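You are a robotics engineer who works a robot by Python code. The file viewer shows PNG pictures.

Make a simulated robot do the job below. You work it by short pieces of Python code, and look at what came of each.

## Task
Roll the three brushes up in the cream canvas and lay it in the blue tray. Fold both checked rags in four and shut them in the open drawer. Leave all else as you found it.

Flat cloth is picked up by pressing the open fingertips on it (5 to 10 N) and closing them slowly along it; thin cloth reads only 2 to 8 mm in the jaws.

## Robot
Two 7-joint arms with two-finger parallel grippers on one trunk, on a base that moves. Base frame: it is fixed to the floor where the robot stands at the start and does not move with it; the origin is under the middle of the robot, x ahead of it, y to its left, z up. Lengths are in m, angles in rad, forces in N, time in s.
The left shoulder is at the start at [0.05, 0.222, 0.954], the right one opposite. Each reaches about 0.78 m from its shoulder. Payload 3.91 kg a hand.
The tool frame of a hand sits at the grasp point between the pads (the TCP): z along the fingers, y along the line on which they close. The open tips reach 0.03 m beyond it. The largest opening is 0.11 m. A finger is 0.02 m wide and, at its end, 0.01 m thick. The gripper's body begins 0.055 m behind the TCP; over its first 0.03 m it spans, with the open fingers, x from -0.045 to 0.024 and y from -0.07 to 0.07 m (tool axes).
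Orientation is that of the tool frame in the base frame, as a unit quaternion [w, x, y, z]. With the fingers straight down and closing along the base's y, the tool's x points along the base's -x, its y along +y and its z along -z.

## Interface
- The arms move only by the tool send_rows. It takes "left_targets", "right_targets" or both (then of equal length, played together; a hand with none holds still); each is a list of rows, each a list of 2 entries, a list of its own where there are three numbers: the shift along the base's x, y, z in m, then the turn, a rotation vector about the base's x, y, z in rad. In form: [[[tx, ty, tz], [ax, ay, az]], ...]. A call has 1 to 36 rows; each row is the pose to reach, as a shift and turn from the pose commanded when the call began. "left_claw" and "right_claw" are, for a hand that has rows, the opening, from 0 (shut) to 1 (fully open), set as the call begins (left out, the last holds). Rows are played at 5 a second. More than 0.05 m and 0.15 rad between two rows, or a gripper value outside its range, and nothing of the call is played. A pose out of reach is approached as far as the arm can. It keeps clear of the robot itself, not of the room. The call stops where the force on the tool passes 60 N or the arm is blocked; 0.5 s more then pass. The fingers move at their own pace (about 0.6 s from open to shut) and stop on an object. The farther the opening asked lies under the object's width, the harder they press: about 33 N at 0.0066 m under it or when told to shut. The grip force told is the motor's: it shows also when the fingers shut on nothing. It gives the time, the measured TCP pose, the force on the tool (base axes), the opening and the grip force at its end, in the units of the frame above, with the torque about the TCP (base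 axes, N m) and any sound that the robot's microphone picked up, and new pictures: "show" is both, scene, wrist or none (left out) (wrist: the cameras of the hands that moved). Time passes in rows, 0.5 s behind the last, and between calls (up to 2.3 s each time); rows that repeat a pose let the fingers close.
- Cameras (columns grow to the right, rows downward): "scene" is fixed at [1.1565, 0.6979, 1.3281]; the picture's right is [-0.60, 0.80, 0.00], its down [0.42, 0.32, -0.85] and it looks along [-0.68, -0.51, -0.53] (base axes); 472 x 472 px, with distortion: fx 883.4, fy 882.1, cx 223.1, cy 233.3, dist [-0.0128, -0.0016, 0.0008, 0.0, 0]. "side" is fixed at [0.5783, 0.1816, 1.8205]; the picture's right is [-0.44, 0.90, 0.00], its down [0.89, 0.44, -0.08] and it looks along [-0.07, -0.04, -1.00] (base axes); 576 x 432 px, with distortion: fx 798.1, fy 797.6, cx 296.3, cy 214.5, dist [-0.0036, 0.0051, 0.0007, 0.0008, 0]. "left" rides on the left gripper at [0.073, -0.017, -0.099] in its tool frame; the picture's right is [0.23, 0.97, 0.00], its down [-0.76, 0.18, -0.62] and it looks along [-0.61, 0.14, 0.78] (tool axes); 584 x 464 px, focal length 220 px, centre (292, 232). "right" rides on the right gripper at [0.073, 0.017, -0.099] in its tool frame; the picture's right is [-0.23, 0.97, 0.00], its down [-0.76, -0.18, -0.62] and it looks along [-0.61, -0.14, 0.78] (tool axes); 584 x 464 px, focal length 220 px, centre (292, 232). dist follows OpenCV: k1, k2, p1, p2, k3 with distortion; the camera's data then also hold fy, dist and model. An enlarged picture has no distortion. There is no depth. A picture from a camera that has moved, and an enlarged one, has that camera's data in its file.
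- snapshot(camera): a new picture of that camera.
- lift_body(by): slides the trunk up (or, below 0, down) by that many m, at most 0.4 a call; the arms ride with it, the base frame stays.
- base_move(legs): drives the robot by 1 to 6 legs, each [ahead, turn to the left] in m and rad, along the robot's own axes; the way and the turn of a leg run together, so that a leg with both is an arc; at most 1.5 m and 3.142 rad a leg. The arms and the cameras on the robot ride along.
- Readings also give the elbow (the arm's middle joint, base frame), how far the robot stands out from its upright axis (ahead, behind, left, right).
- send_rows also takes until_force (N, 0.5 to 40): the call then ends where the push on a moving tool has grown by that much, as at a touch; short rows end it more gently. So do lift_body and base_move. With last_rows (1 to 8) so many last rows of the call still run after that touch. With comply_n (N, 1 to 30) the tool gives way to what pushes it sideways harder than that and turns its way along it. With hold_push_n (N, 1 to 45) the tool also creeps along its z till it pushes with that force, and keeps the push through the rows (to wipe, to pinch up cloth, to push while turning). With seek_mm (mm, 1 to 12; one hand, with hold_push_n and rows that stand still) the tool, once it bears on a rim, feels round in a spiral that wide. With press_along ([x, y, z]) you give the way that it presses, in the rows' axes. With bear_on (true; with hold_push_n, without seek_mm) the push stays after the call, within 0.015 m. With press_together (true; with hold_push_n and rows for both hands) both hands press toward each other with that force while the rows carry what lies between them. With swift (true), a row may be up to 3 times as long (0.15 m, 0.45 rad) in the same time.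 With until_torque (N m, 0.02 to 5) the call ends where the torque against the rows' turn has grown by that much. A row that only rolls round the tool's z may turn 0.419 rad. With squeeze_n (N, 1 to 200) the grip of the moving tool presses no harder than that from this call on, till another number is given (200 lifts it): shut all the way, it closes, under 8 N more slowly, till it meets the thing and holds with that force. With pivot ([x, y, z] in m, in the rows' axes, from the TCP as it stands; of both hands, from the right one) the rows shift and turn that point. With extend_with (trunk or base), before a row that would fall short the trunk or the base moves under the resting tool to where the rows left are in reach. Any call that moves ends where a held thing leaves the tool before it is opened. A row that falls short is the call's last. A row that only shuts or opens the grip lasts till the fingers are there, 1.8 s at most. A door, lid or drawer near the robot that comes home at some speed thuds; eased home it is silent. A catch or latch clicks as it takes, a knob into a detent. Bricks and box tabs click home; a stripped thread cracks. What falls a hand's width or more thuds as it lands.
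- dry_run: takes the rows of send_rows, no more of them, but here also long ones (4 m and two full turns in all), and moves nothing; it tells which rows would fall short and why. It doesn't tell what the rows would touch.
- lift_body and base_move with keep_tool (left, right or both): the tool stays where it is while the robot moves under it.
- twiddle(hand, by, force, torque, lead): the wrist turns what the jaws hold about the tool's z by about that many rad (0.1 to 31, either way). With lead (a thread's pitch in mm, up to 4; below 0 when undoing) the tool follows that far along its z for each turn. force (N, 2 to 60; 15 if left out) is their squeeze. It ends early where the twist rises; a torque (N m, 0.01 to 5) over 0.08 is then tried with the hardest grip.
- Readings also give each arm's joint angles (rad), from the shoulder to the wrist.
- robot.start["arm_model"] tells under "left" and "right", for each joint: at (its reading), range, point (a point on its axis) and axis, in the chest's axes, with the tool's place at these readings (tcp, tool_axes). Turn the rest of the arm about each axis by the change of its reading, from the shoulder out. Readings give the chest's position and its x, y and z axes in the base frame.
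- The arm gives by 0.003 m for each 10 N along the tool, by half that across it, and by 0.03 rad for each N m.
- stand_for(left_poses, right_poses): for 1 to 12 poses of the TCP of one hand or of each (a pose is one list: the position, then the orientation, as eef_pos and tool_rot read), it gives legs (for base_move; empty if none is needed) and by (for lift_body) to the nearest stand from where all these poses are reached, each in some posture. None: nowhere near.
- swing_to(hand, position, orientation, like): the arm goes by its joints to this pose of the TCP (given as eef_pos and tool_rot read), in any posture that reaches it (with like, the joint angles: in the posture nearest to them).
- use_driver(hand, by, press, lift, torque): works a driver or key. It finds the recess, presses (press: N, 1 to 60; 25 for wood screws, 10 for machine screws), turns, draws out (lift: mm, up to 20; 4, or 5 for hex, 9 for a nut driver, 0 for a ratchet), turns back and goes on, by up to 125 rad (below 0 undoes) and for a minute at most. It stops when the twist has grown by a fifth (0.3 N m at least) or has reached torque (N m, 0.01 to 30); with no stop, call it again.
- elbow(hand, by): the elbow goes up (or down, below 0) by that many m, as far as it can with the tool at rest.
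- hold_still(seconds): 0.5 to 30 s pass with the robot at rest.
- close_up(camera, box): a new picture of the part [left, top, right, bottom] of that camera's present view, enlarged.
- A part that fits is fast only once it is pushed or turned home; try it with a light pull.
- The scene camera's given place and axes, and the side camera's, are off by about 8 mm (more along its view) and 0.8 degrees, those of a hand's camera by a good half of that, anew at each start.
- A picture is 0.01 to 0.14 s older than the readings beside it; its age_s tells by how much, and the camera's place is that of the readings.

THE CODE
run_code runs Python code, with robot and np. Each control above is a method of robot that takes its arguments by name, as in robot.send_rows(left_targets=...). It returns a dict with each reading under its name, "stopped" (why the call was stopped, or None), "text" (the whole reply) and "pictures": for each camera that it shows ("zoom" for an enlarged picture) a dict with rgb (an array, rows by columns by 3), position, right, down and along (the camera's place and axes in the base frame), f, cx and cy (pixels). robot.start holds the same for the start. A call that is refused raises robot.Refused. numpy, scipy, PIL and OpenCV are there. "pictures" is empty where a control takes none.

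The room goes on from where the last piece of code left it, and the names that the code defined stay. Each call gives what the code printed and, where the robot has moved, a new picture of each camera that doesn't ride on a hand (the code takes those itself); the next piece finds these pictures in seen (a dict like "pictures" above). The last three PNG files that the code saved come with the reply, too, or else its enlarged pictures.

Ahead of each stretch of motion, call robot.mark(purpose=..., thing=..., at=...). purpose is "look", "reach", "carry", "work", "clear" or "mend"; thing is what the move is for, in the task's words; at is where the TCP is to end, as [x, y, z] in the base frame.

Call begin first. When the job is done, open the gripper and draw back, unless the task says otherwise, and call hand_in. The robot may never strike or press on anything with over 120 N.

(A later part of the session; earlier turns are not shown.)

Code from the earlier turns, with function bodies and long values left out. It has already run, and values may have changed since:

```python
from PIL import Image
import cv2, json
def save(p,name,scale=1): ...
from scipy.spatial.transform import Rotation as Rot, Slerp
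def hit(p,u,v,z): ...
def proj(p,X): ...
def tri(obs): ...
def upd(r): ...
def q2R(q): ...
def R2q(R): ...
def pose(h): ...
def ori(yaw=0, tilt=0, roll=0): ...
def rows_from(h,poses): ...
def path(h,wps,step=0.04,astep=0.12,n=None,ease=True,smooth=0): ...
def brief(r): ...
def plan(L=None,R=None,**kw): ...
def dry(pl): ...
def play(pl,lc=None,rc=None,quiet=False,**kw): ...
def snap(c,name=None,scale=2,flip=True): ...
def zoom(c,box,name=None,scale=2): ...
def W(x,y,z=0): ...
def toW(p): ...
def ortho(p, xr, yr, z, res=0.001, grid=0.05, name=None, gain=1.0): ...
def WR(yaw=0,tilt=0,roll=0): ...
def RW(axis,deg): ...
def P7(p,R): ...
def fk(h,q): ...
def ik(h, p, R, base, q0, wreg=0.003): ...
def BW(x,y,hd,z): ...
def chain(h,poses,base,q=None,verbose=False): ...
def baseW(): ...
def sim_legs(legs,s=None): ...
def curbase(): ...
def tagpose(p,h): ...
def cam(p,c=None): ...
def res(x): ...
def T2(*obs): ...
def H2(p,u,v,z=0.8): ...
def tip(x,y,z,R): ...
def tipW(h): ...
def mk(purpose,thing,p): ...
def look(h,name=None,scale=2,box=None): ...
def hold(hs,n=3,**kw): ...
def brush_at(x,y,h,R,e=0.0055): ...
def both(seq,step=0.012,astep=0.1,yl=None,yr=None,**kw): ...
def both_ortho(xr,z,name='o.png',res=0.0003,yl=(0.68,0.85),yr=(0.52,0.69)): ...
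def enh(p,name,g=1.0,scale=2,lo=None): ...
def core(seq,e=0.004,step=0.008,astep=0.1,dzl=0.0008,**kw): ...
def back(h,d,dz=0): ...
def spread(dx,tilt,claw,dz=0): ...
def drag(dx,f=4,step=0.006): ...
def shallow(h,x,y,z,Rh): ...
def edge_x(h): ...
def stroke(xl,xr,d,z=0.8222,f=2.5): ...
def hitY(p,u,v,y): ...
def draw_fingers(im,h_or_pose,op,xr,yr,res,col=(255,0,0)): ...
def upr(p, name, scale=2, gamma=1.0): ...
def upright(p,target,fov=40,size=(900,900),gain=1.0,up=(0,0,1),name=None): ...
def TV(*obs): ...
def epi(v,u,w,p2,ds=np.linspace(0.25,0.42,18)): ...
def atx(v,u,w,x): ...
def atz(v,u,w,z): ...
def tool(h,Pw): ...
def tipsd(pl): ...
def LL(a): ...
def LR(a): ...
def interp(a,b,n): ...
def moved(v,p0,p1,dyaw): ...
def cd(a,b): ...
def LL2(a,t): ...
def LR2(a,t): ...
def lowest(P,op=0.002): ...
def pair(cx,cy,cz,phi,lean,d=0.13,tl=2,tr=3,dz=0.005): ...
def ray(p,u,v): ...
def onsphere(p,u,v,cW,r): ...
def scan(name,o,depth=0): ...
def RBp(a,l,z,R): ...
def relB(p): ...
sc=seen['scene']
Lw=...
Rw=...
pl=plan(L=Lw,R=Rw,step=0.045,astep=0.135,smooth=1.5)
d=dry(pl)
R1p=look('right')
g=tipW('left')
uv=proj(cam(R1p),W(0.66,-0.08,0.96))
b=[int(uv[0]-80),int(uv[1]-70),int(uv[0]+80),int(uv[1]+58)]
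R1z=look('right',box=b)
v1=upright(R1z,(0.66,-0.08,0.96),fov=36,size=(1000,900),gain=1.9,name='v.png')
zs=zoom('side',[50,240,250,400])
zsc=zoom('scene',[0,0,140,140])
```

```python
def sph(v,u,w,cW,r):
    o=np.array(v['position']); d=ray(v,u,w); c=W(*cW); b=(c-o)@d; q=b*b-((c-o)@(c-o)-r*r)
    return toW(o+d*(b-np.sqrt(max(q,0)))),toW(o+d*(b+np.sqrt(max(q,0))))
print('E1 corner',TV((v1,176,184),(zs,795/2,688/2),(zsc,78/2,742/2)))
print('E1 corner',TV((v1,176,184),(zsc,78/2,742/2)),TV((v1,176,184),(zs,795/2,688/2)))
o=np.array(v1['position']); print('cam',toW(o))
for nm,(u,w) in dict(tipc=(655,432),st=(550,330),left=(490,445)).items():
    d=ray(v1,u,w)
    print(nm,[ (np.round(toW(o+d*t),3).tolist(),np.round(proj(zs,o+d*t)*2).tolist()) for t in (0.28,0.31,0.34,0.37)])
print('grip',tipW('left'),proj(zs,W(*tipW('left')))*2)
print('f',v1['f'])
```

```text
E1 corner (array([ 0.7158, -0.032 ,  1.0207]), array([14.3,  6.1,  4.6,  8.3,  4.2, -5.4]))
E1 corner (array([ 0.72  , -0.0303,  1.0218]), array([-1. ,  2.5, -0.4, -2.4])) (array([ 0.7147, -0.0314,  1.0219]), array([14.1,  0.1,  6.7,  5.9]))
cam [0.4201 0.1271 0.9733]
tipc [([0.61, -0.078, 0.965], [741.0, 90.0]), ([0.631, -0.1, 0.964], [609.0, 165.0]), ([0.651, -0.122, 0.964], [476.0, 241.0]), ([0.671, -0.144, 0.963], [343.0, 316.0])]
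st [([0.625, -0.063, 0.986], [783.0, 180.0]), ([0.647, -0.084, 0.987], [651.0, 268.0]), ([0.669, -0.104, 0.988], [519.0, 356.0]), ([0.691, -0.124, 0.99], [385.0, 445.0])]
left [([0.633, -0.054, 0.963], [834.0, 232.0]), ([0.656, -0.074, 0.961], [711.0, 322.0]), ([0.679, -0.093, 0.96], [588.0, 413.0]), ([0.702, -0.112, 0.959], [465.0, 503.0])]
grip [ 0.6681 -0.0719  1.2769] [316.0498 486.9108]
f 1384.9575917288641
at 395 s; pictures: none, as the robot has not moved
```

```python
g0=tipW('left'); P0=pose('left')
Lw=[tip(0.668,-0.068,1.28,WR(132-38,-99)),tip(0.668,-0.064,1.28,WR(132-76,-98))]
Rw=[tip(0.505,-0.03,0.985,WR(-25,76))]
pl=plan(L=Lw,R=Rw,step=0.04,astep=0.11)
d=dry(pl); assert 'every row' in d['text']
print(chain('left',pl['left'][::3]+[pl['left'][-1]],curbase(),verbose=True)[0])
print(chain('right',pl['right'][::4]+[pl['right'][-1]],curbase(),verbose=True)[0])
mk('reach','purple checked rag',Rw[-1][0])
r=play(pl,rc=0.04/0.11)
print(tipW('left'),tipW('right'))
```

```text
DRY every row is in reach
[ 2.56 -0.13 -2.26  1.76  1.09 -1.85 -0.98] 0 elbow [0.7452 0.2154 1.3905]
[ 2.64  0.06 -2.26  2.03  0.87 -1.65 -0.9 ] 0 elbow [0.801  0.2336 1.4083]
[ 2.69  0.28 -2.31  2.23  0.58 -1.42 -0.86] 0 elbow [0.8678 0.2514 1.4091]
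[ 2.7   0.55 -2.39  2.31  0.21 -1.1  -0.85] 0 elbow [0.9433 0.265  1.3831]
[ 2.63  0.84 -2.39  2.27 -0.15 -0.67 -0.82] 0 elbow [1.0125 0.2752 1.3275]
[ 2.61  0.89 -2.38  2.25 -0.21 -0.6  -0.81] 0 elbow [1.0207 0.276  1.3175]
[0, 0, 0, 0, 0, 0]
[ 0.82  1.05 -1.12  2.43  0.36 -0.84  0.93] 0 elbow [0.1057 0.2587 1.0481]
[ 0.88  1.11 -1.18  2.32  0.51 -0.52  0.77] 0 elbow [0.0957 0.2657 1.0654]
[ 1.15  1.15 -1.48  2.19  0.77 -0.2   0.53] 0 elbow [0.0917 0.2554 1.0978]
[ 1.59  1.08 -2.    2.03  0.58  0.17  0.77] 0 elbow [0.1012 0.2279 1.1477]
[ 1.61  1.07 -2.02  2.01  0.56  0.21  0.79] 0 elbow [0.1028 0.2253 1.1504]
[0, 0, 0, 0, 0]
t=399.7 stopped=None
 left p=[0.6773, 0.1144, 1.2755] F=[-1.9, 1.3, -4.5] op=0.0023 gf=32.5
 right p=[0.4705, 0.0901, 0.9926] F=[2.0, 2.1, 0.7] op=0.04 gf=0.1
[ 0.6692 -0.0644  1.2797] [ 0.5051 -0.0295  0.9852]
at 400 s; pictures: scene, side
```

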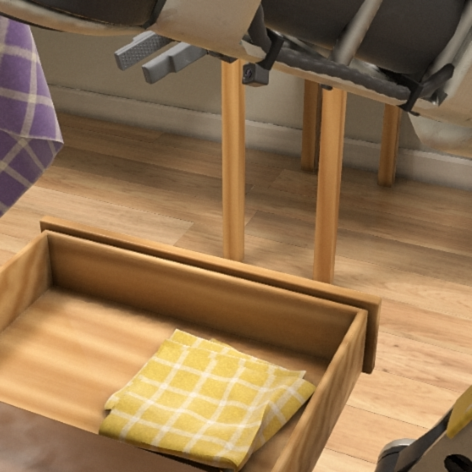

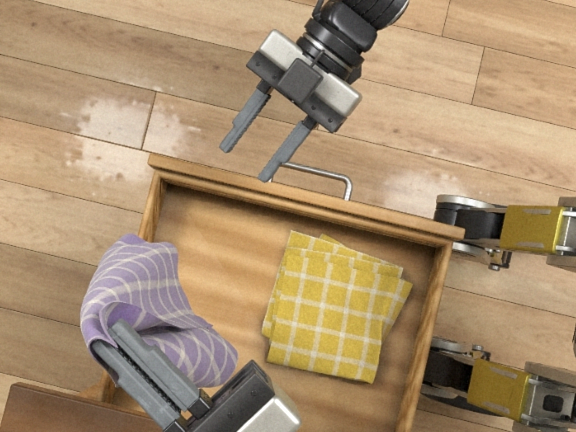

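```python
R2p=look('right')
uv=proj(cam(R2p),W(0.62,-0.066,0.975)); print(uv)
b=[int(uv[0]-95),int(uv[1]-90),int(uv[0]+95),int(uv[1]+62)]
R2z=look('right',box=b)
v2=upright(R2z,(0.62,-0.066,0.975),fov=40,size=(1000,900),gain=1.9,name='v.png')
zs2=zoom('side',[40,220,240,380]); save(zs2,'zs.png',2)
zsc2=zoom('scene',[0,0,180,180]); enh(zsc2,'zc.png',0.7)
```

```text
[313.6075 154.073 ]
at 401 s; pictures: v.png, zs.png, zc.png
```

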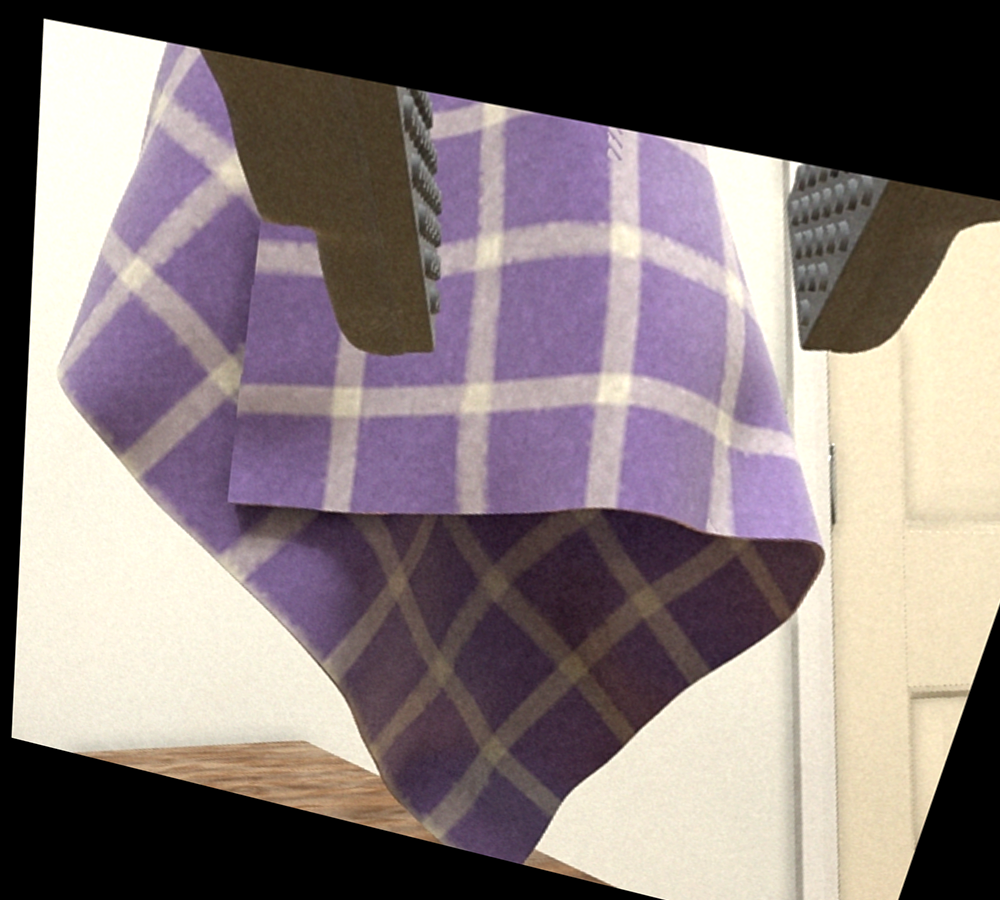

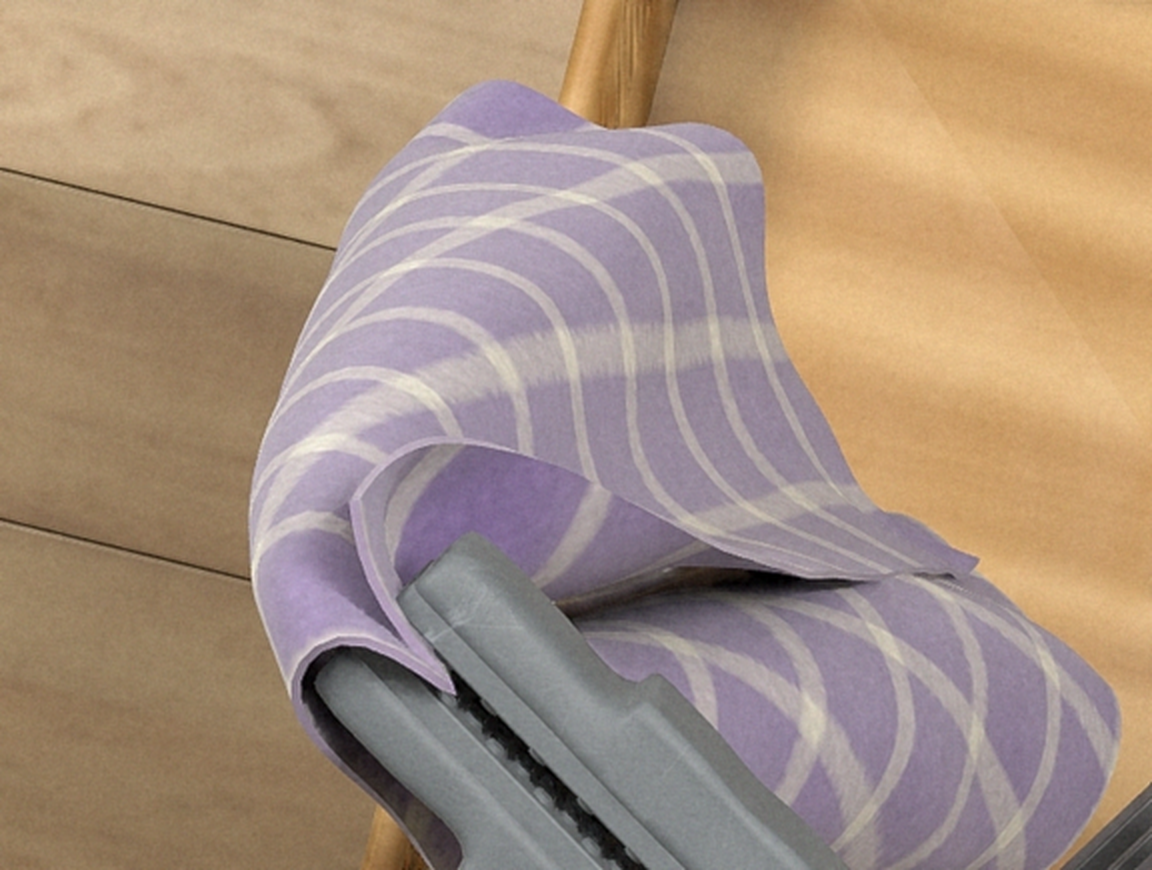

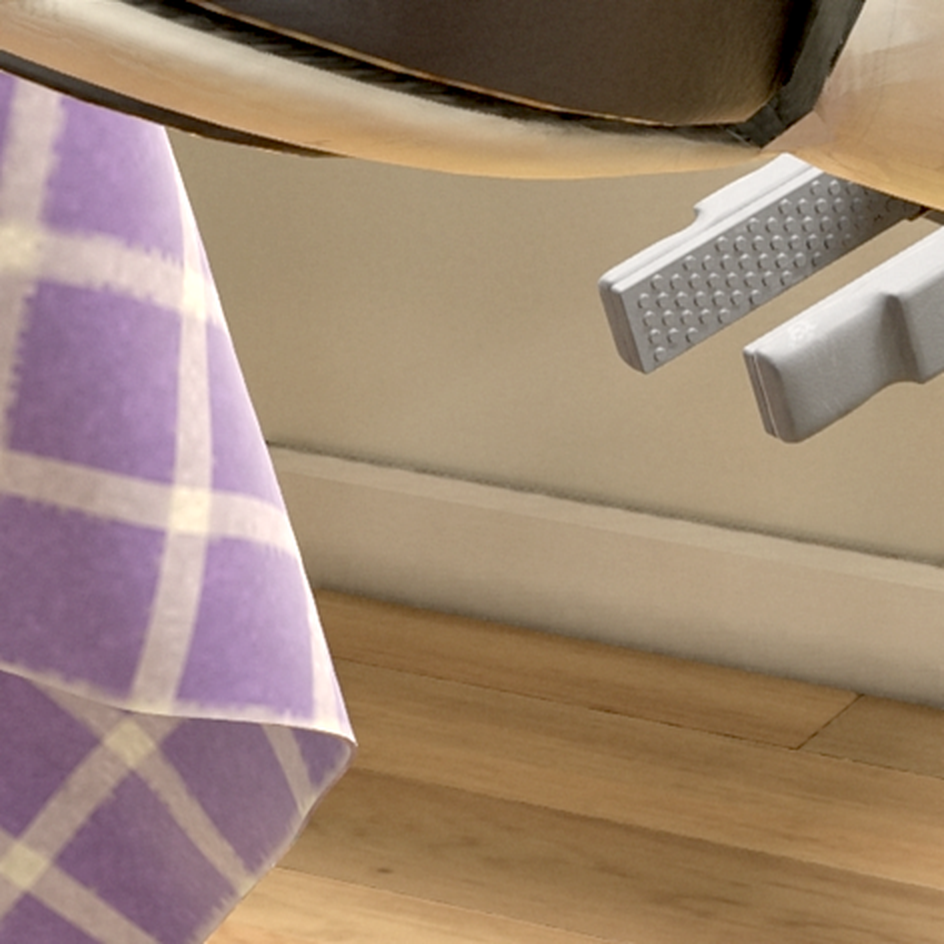

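```python
for nm,a,b in [('corner',(228,502),(978,562)),('s1',(338,510),(865,497)),('s2',(472,513),(780,340)),('s3',(600,508),(757,168))]:
    print(nm,TV((v2,*a),(zs2,b[0]/2,b[1]/2)))
print('grip in side',proj(zs2,W(*tipW('left')))*2)
zs3=zoom('side',[150,280,250,380]); im=np.array(Image.fromarray(zs3['rgb']).resize((zs3['rgb'].shape[1]*2,zs3['rgb'].shape[0]*2),Image.BICUBIC))
o=np.array(v2['position'])
for (u,w),col in [((228,502),(255,0,0)),((228,378),(0,255,0)),((132,272),(0,0,255)),((228,172),(255,255,0)),((58,376),(0,255,255))]:
    d=ray(v2,u,w)
    for t in np.arange(0.24,0.37,0.01):
        q=proj(zs3,o+d*t)*2; cv2.circle(im,(int(q[0]),int(q[1])),3,col,-1)
        if round(t*100)%4==0: cv2.putText(im,'%d'%round(t*100),(int(q[0])+5,int(q[1])),0,0.5,col,1)
Image.fromarray(im).save('zs.png')
```

```text
corner (array([ 0.6716, -0.023 ,  0.9658]), array([14.7, -0.8,  7.9,  3.7]))
s1 (array([ 0.6648, -0.0478,  0.9643]), array([14.4, -1.2,  7.6,  4.4]))
s2 (array([ 0.6393, -0.0716,  0.963 ]), array([15.3, -1.8,  7.2,  5.2]))
s3 (array([ 0.6072, -0.0855,  0.9628]), array([10.6, -1.5,  4.2,  3.8]))
grip in side [421.0059 620.6891]
at 401 s; pictures: zs.png
```

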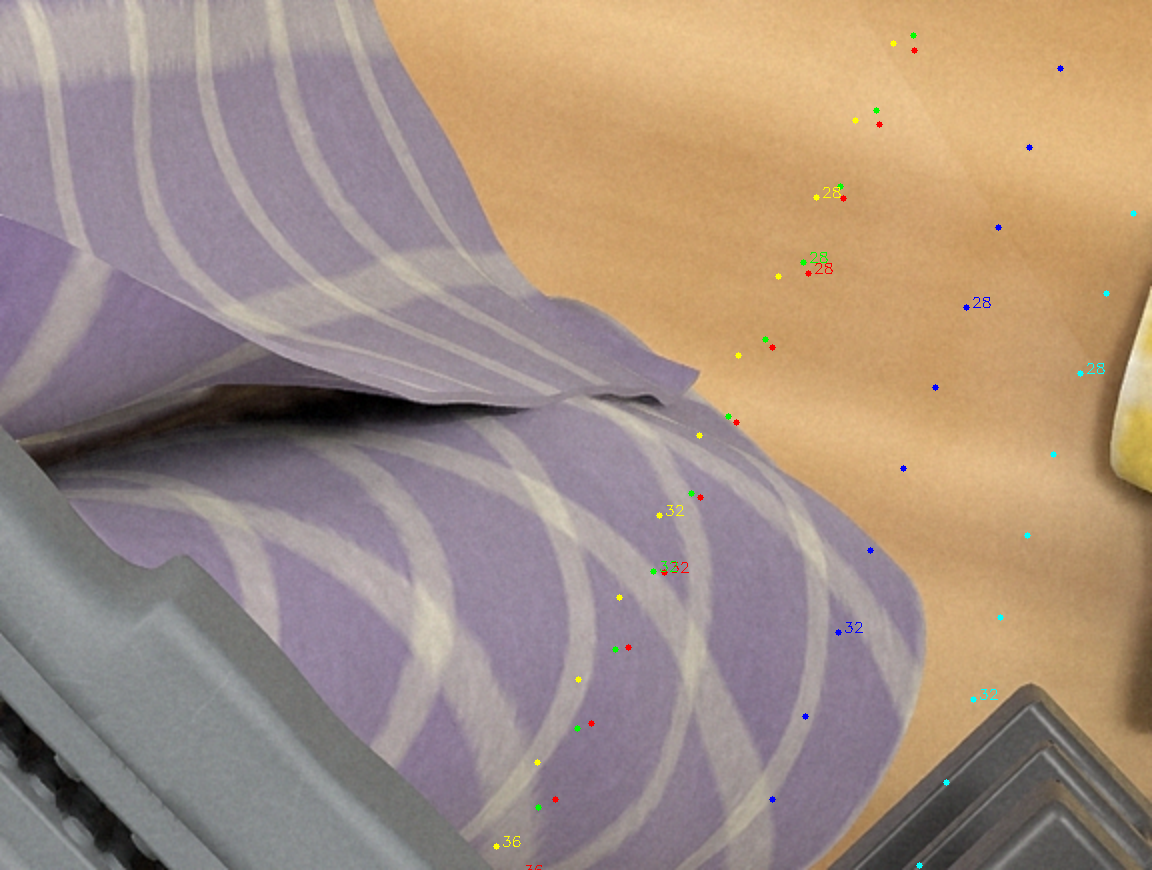

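```python
for yaw,tl in [(-100,82),(-95,78),(-90,72)]:
    Rg=WR(yaw,tl)
    Rw=[tip(0.55,0.0,0.985,WR(-55,76)),tip(0.61,0.035,0.984,WR(yaw+15,tl)),tip(0.664,0.036,0.984,Rg),tip(0.662,-0.043,0.980,Rg)]
    pl=plan(R=Rw,step=0.03,astep=0.12,smooth=1)
    print(yaw,tl,len(pl['right']),dry(pl)['text'][:330])
print(chain('right',pl['right'][::3],curbase(),verbose=True)[0])
```

```text
DRY every row is in reach
-100 82 15 every row is in reach
DRY every row is in reach
-95 78 14 every row is in reach
DRY every row is in reach
-90 72 14 every row is in reach
[ 1.59  1.07 -2.01  2.08  1.14  0.12  0.21] 0 elbow [0.1022 0.2266 1.1474]
[ 0.82  0.95 -1.25  2.34  0.01 -0.64  1.11] 0 elbow [0.123  0.243  1.0305]
[ 0.72  0.5  -1.31  2.4  -0.29 -1.4   1.12] 0 elbow [0.2294 0.2037 0.9528]
[ 0.7  -0.01 -1.41  2.09 -0.56 -1.87  1.14] 0 elbow [0.3768 0.1921 0.9277]
[ 0.76 -0.06 -1.31  1.84 -0.5  -1.75  1.18] 0 elbow [0.3938 0.1787 0.9425]
[0, 0, 0, 0, 0]
at 401 s; pictures: scene, side
```

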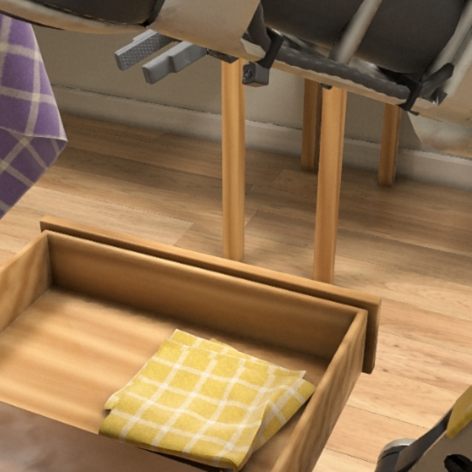

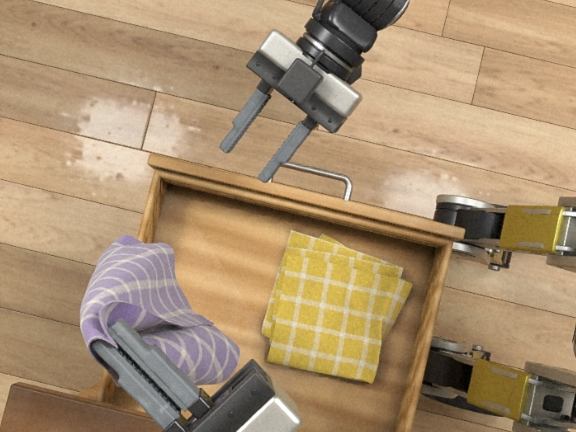

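```python
Rg=WR(-98,82)
Rw=[tip(0.55,-0.005,0.985,WR(-52,77)),tip(0.61,0.017,0.984,WR(-80,80)),tip(0.660,0.012,0.982,Rg)]
pl=plan(R=Rw,step=0.03,astep=0.12,smooth=1)
d=dry(pl); assert 'every row' in d['text']
mk('reach','purple checked rag',tip(0.665,-0.045,0.978,Rg)[0])
r=play(pl,rc=0.034/0.11)
R3z=look('right',box=[225,105,385,232])
v3=upright(R3z,(0.668,-0.02,0.975),fov=34,size=(1000,800),gain=1.9,name='v.png')
zs3=zoom('side',[150,250,290,390]); save(zs3,'zs.png',2)
print(tipW('left'),tipW('right'))
```

```text
DRY every row is in reach
t=405.2 stopped=None
 left p=[0.6772, 0.1141, 1.2756] F=[-1.1, 1.1, -2.6] op=0.0023 gf=32.8
 right p=[0.6383, 0.189, 0.9857] F=[-0.9, 0.5, 2.3] op=0.0338 gf=0.0
[ 0.6689 -0.0646  1.2798] [0.6603 0.0123 0.9816]
at 406 s; pictures: scene, side, v.png, zs.png
```

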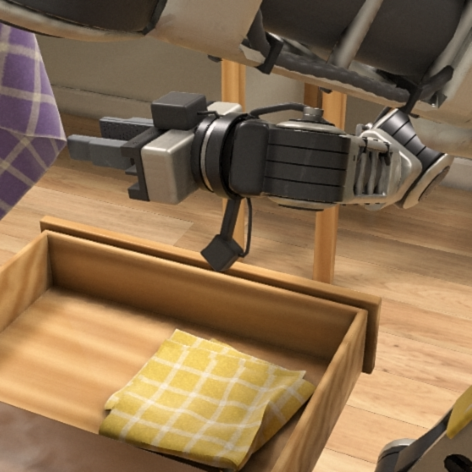

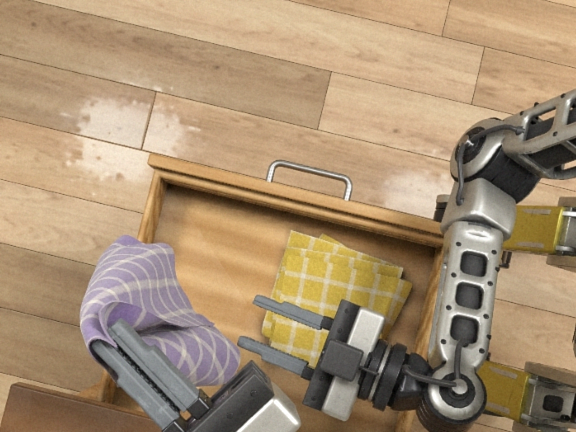

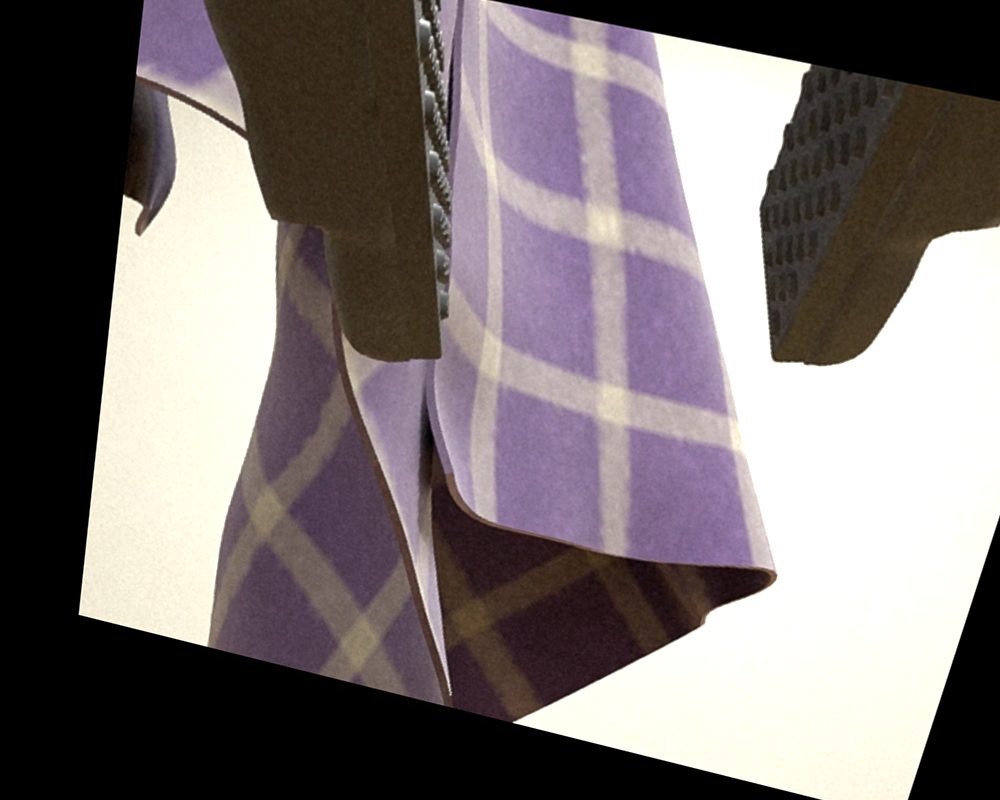

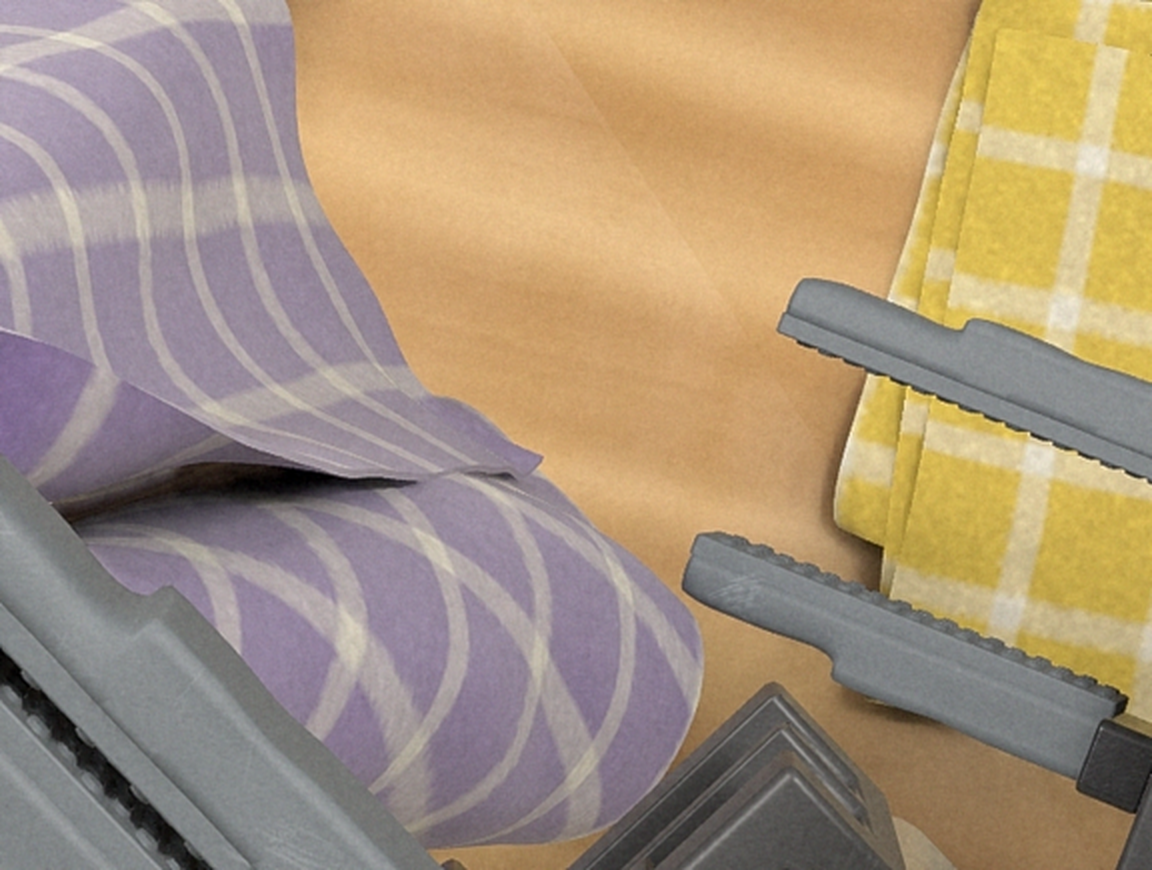

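```python
C=TV((v3,450,474),(v2,228,502)); print('corner',C, tool('right',C[0]))
print('s1',TV((v3,486,523),(v2,338,510)),'x11',TV((v3,491,360),(v2,346,400)),'x21',TV((v3,610,402),(v2,476,397)))
Rg=WR(-100,84)
Rw=[tip(0.6645,0.0,0.979,Rg),tip(0.6635,-0.0125,0.977,Rg)]
pl=plan(R=Rw,step=0.012)
d=dry(pl); assert 'every row' in d['text']
r=play(pl)
R4z=look('right',box=[255,120,365,207])
v4=upright(R4z,(0.672,-0.02,0.972),fov=24,size=(1000,800),gain=1.9,name='v.png')
zs4=zoom('side',[170,280,270,360]); save(zs4,'zs.png',2)
print(tipW('right'))
```

```text
corner (array([ 0.6745, -0.0203,  0.9653]), array([ 0.2, -3.4,  0.3,  1.9])) [0.012  0.0185 0.0623]
s1 (array([ 0.6665, -0.0448,  0.9633]), array([ 0.1, -4.4,  0.4,  2.7])) x11 (array([ 0.6655, -0.0463,  0.9895]), array([ 0.5, -6.1,  1. ,  3.8])) x21 (array([ 0.6413, -0.0697,  0.9891]), array([ 0.1, -1.5,  0.3,  1.1]))
DRY every row is in reach
t=406.9 stopped=None
 left p=[0.6772, 0.1141, 1.2756] F=[-1.4, 0.8, -2.8] op=0.0023 gf=32.4
 right p=[0.6484, 0.1655, 0.9804] F=[1.7, 0.7, 2.8] op=0.0338 gf=0.1
[ 0.6638 -0.0128  0.9771]
at 408 s; pictures: scene, side, v.png, zs.png
```

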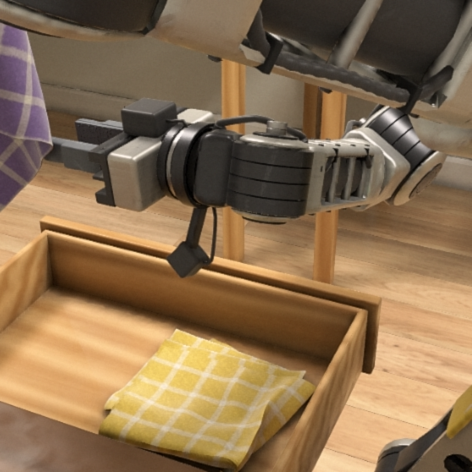

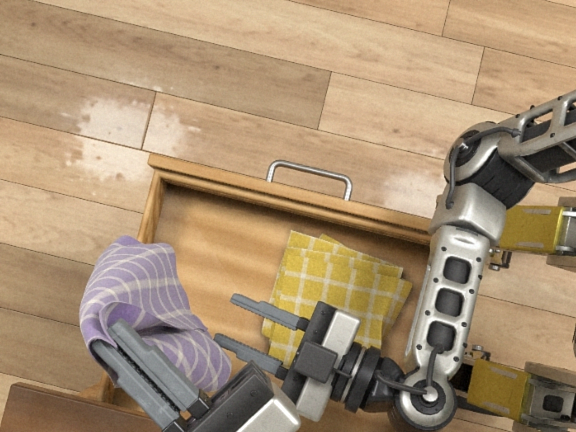

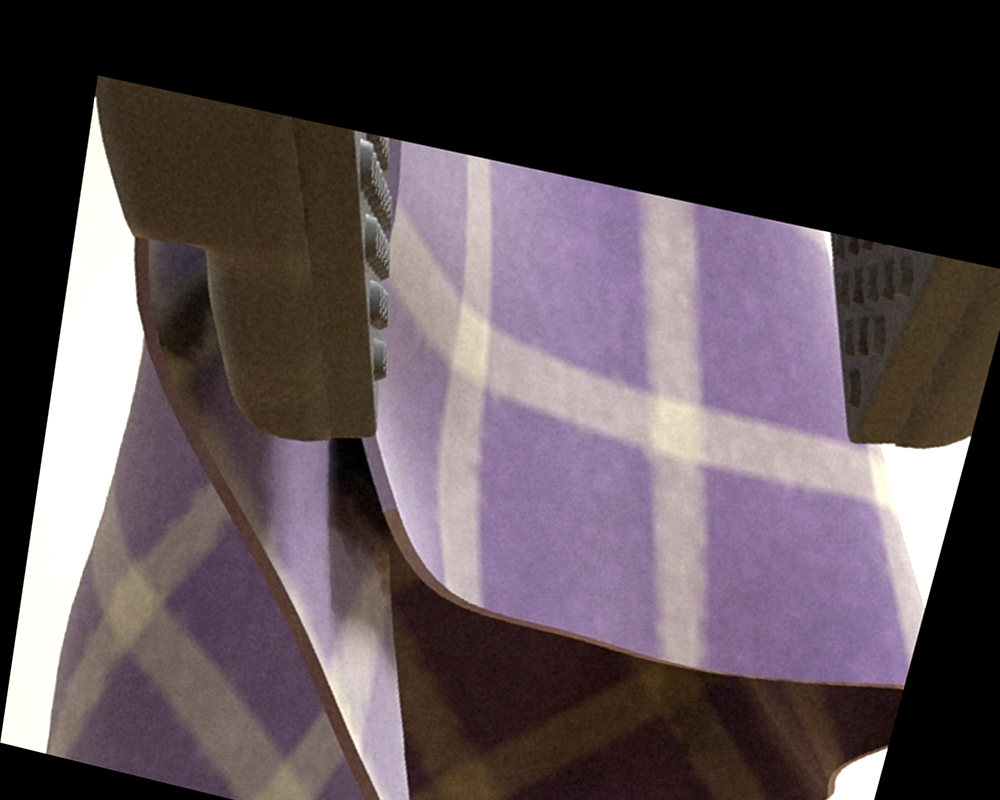

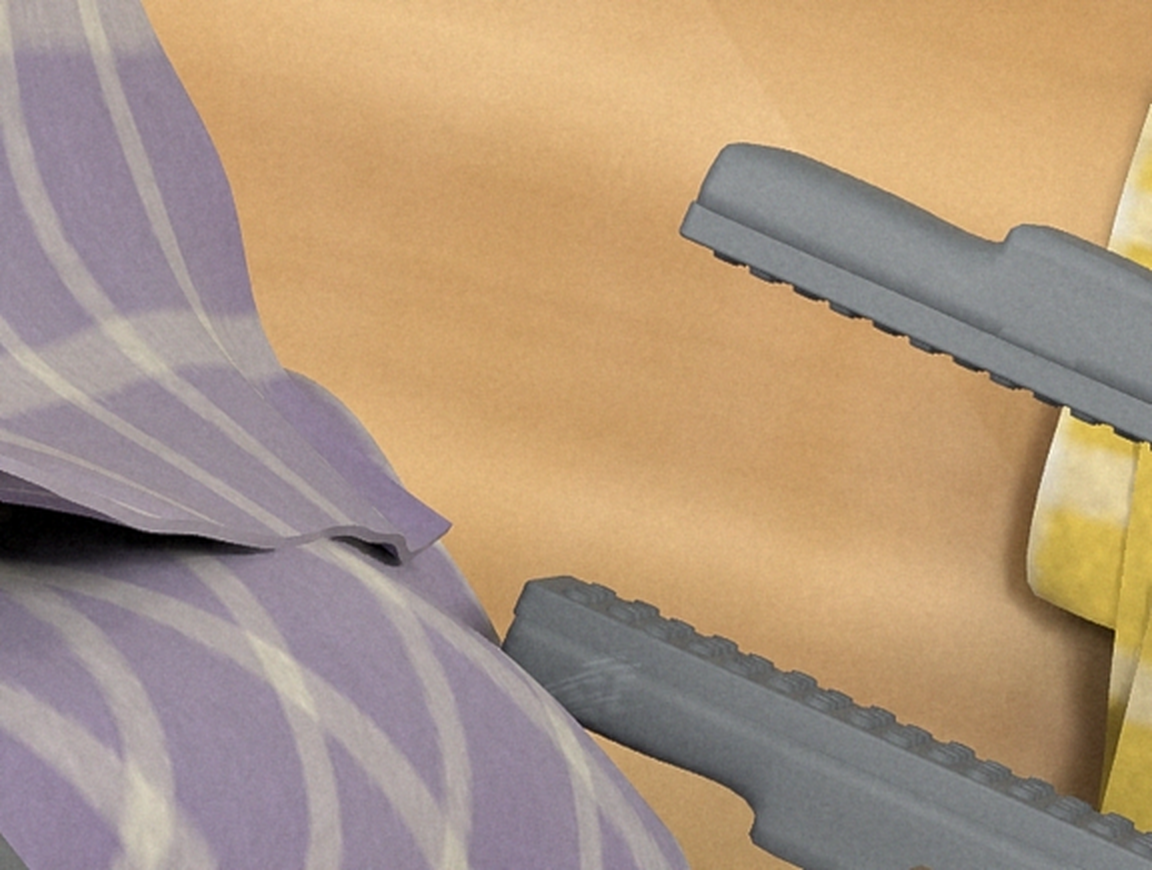

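```python
Rw=[tip(0.6725,-0.0155,0.976,Rg)]
pl=plan(R=Rw,step=0.006)
r=play(pl)
R4z=look('right',box=[255,120,365,207])
v4=upright(R4z,(0.680,-0.024,0.971),fov=24,size=(1000,800),gain=1.9,name='v.png')
zs4=zoom('side',[170,280,270,360]); save(zs4,'zs.png',2)
print(tipW('right'))
```

```text
t=409.0 stopped=None
 left p=[0.6771, 0.1141, 1.2756] F=[-1.4, 0.8, -2.7] op=0.0023 gf=32.5
 right p=[0.6569, 0.1646, 0.9789] F=[1.5, 1.6, 2.2] op=0.0338 gf=0.1
[ 0.6719 -0.0156  0.9758]
at 409 s; pictures: scene, side, v.png, zs.png
```

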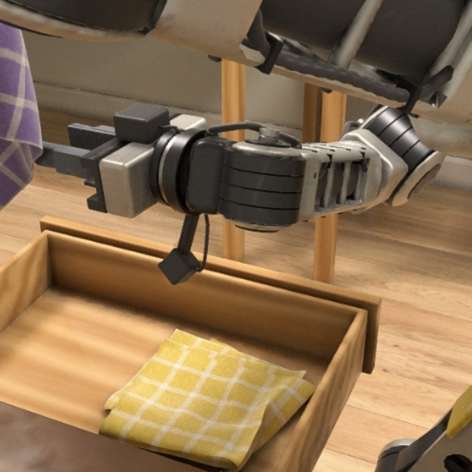

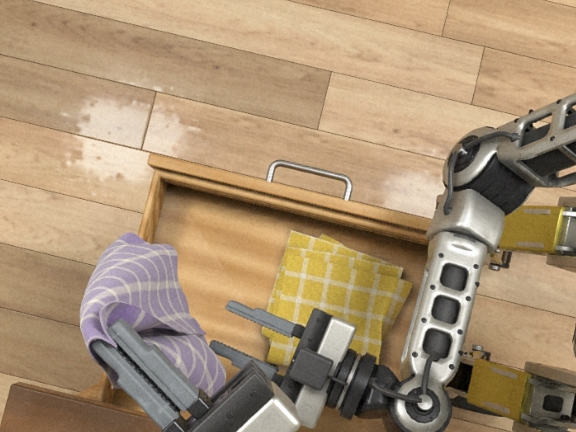

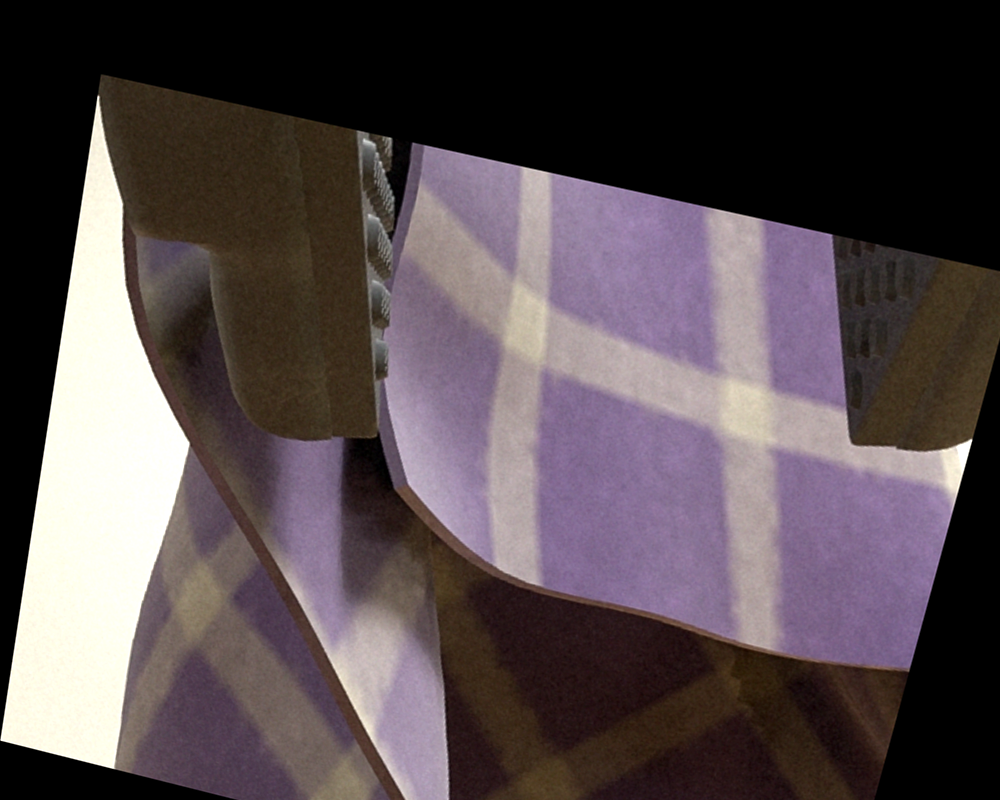

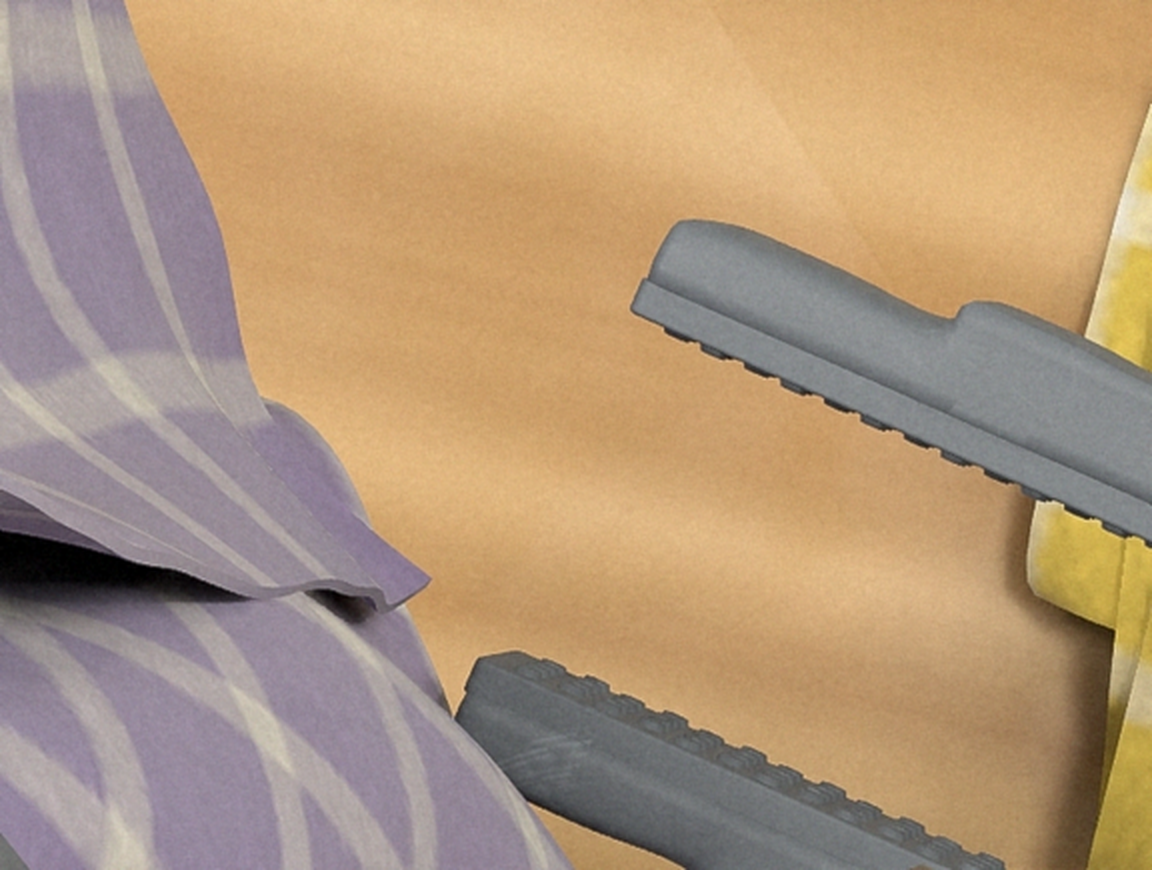

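```python
Rw=[tip(0.6715,-0.056,0.9745,Rg)]
pl=plan(R=Rw,step=0.02)
r=play(pl)
R4z=look('right',box=[255,120,365,207])
v4=upright(R4z,(0.680,-0.06,0.971),fov=24,size=(1000,800),gain=1.9,name='v.png')
zs4=zoom('side',[130,280,250,376]); save(zs4,'zs.png',2)
print(tipW('right'))
```

```text
t=410.5 stopped=None
 left p=[0.677, 0.114, 1.2756] F=[-1.6, 0.9, -2.9] op=0.0023 gf=32.7
 right p=[0.6658, 0.1245, 0.9778] F=[0.6, 2.2, 2.4] op=0.0338 gf=0.1
[ 0.6716 -0.0567  0.9749]
at 411 s; pictures: scene, side, v.png, zs.png
```

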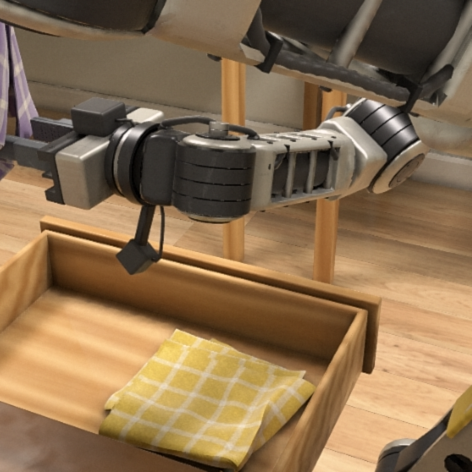

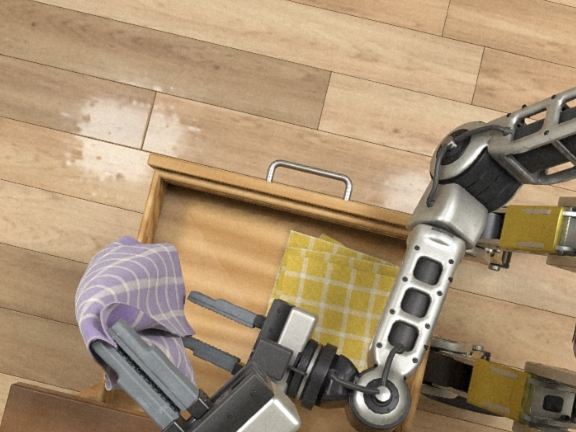

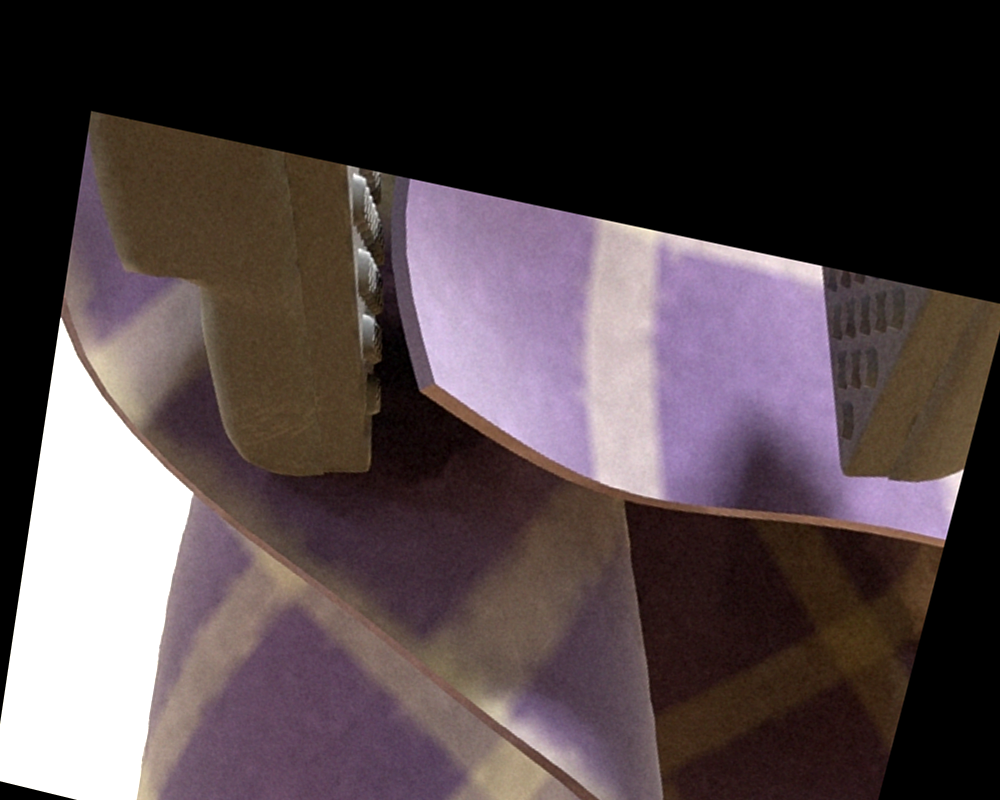

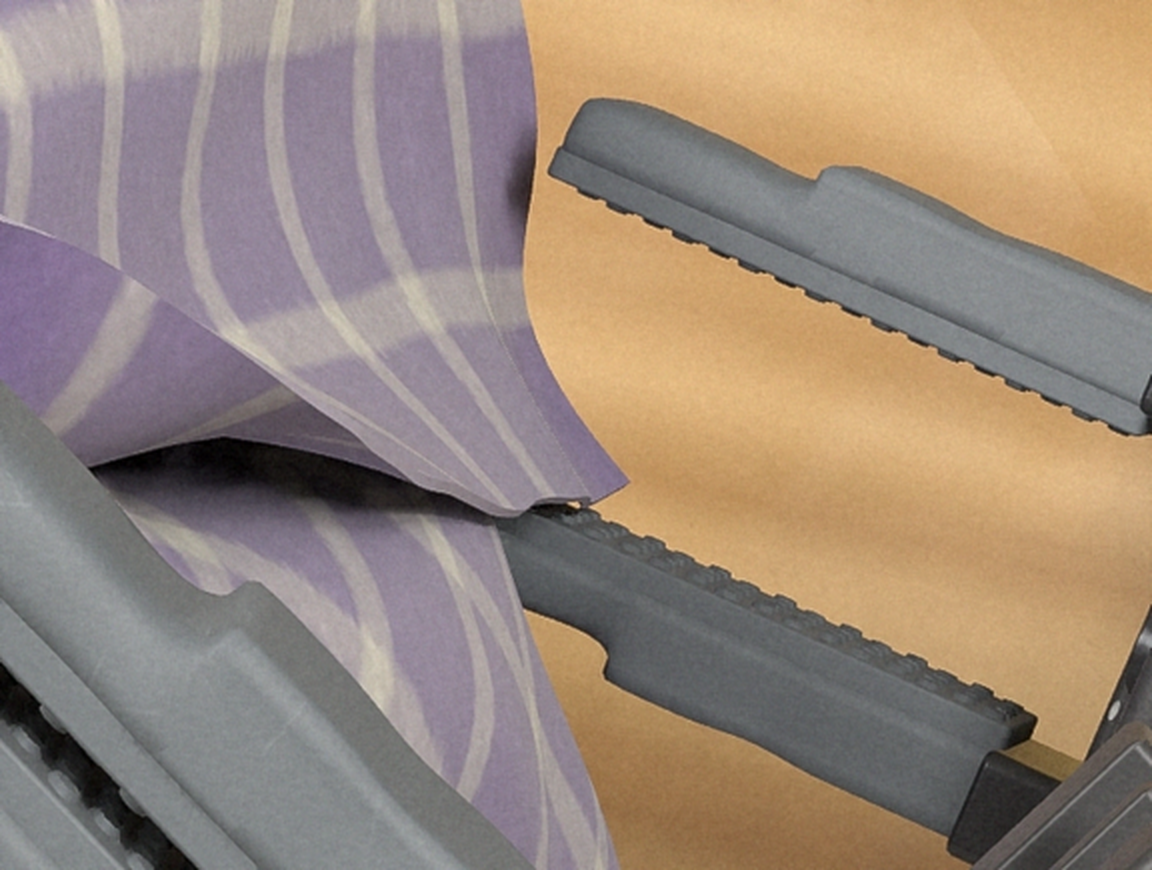

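```python
r=hold(['right'],3,rc=0,squeeze_n=200)
R5z=look('right',box=[255,120,365,207])
v5=upright(R5z,(0.672,-0.06,0.971),fov=24,size=(1000,800),gain=1.9,name='v.png')
zs5=zoom('side',[130,280,250,376]); save(zs5,'zs.png',2)
print(tipW('left'),tipW('right'))
```

```text
t=412.4 stopped=None
 left p=[0.6772, 0.1141, 1.2756] F=[-1.6, 0.8, -2.9] op=0.0023 gf=32.3
 right p=[0.6658, 0.1249, 0.9777] F=[0.5, 2.3, 2.4] op=0.002 gf=32.5
[ 0.6689 -0.0646  1.2798] [ 0.6717 -0.0563  0.9748]
at 413 s; pictures: scene, side, v.png, zs.png
```

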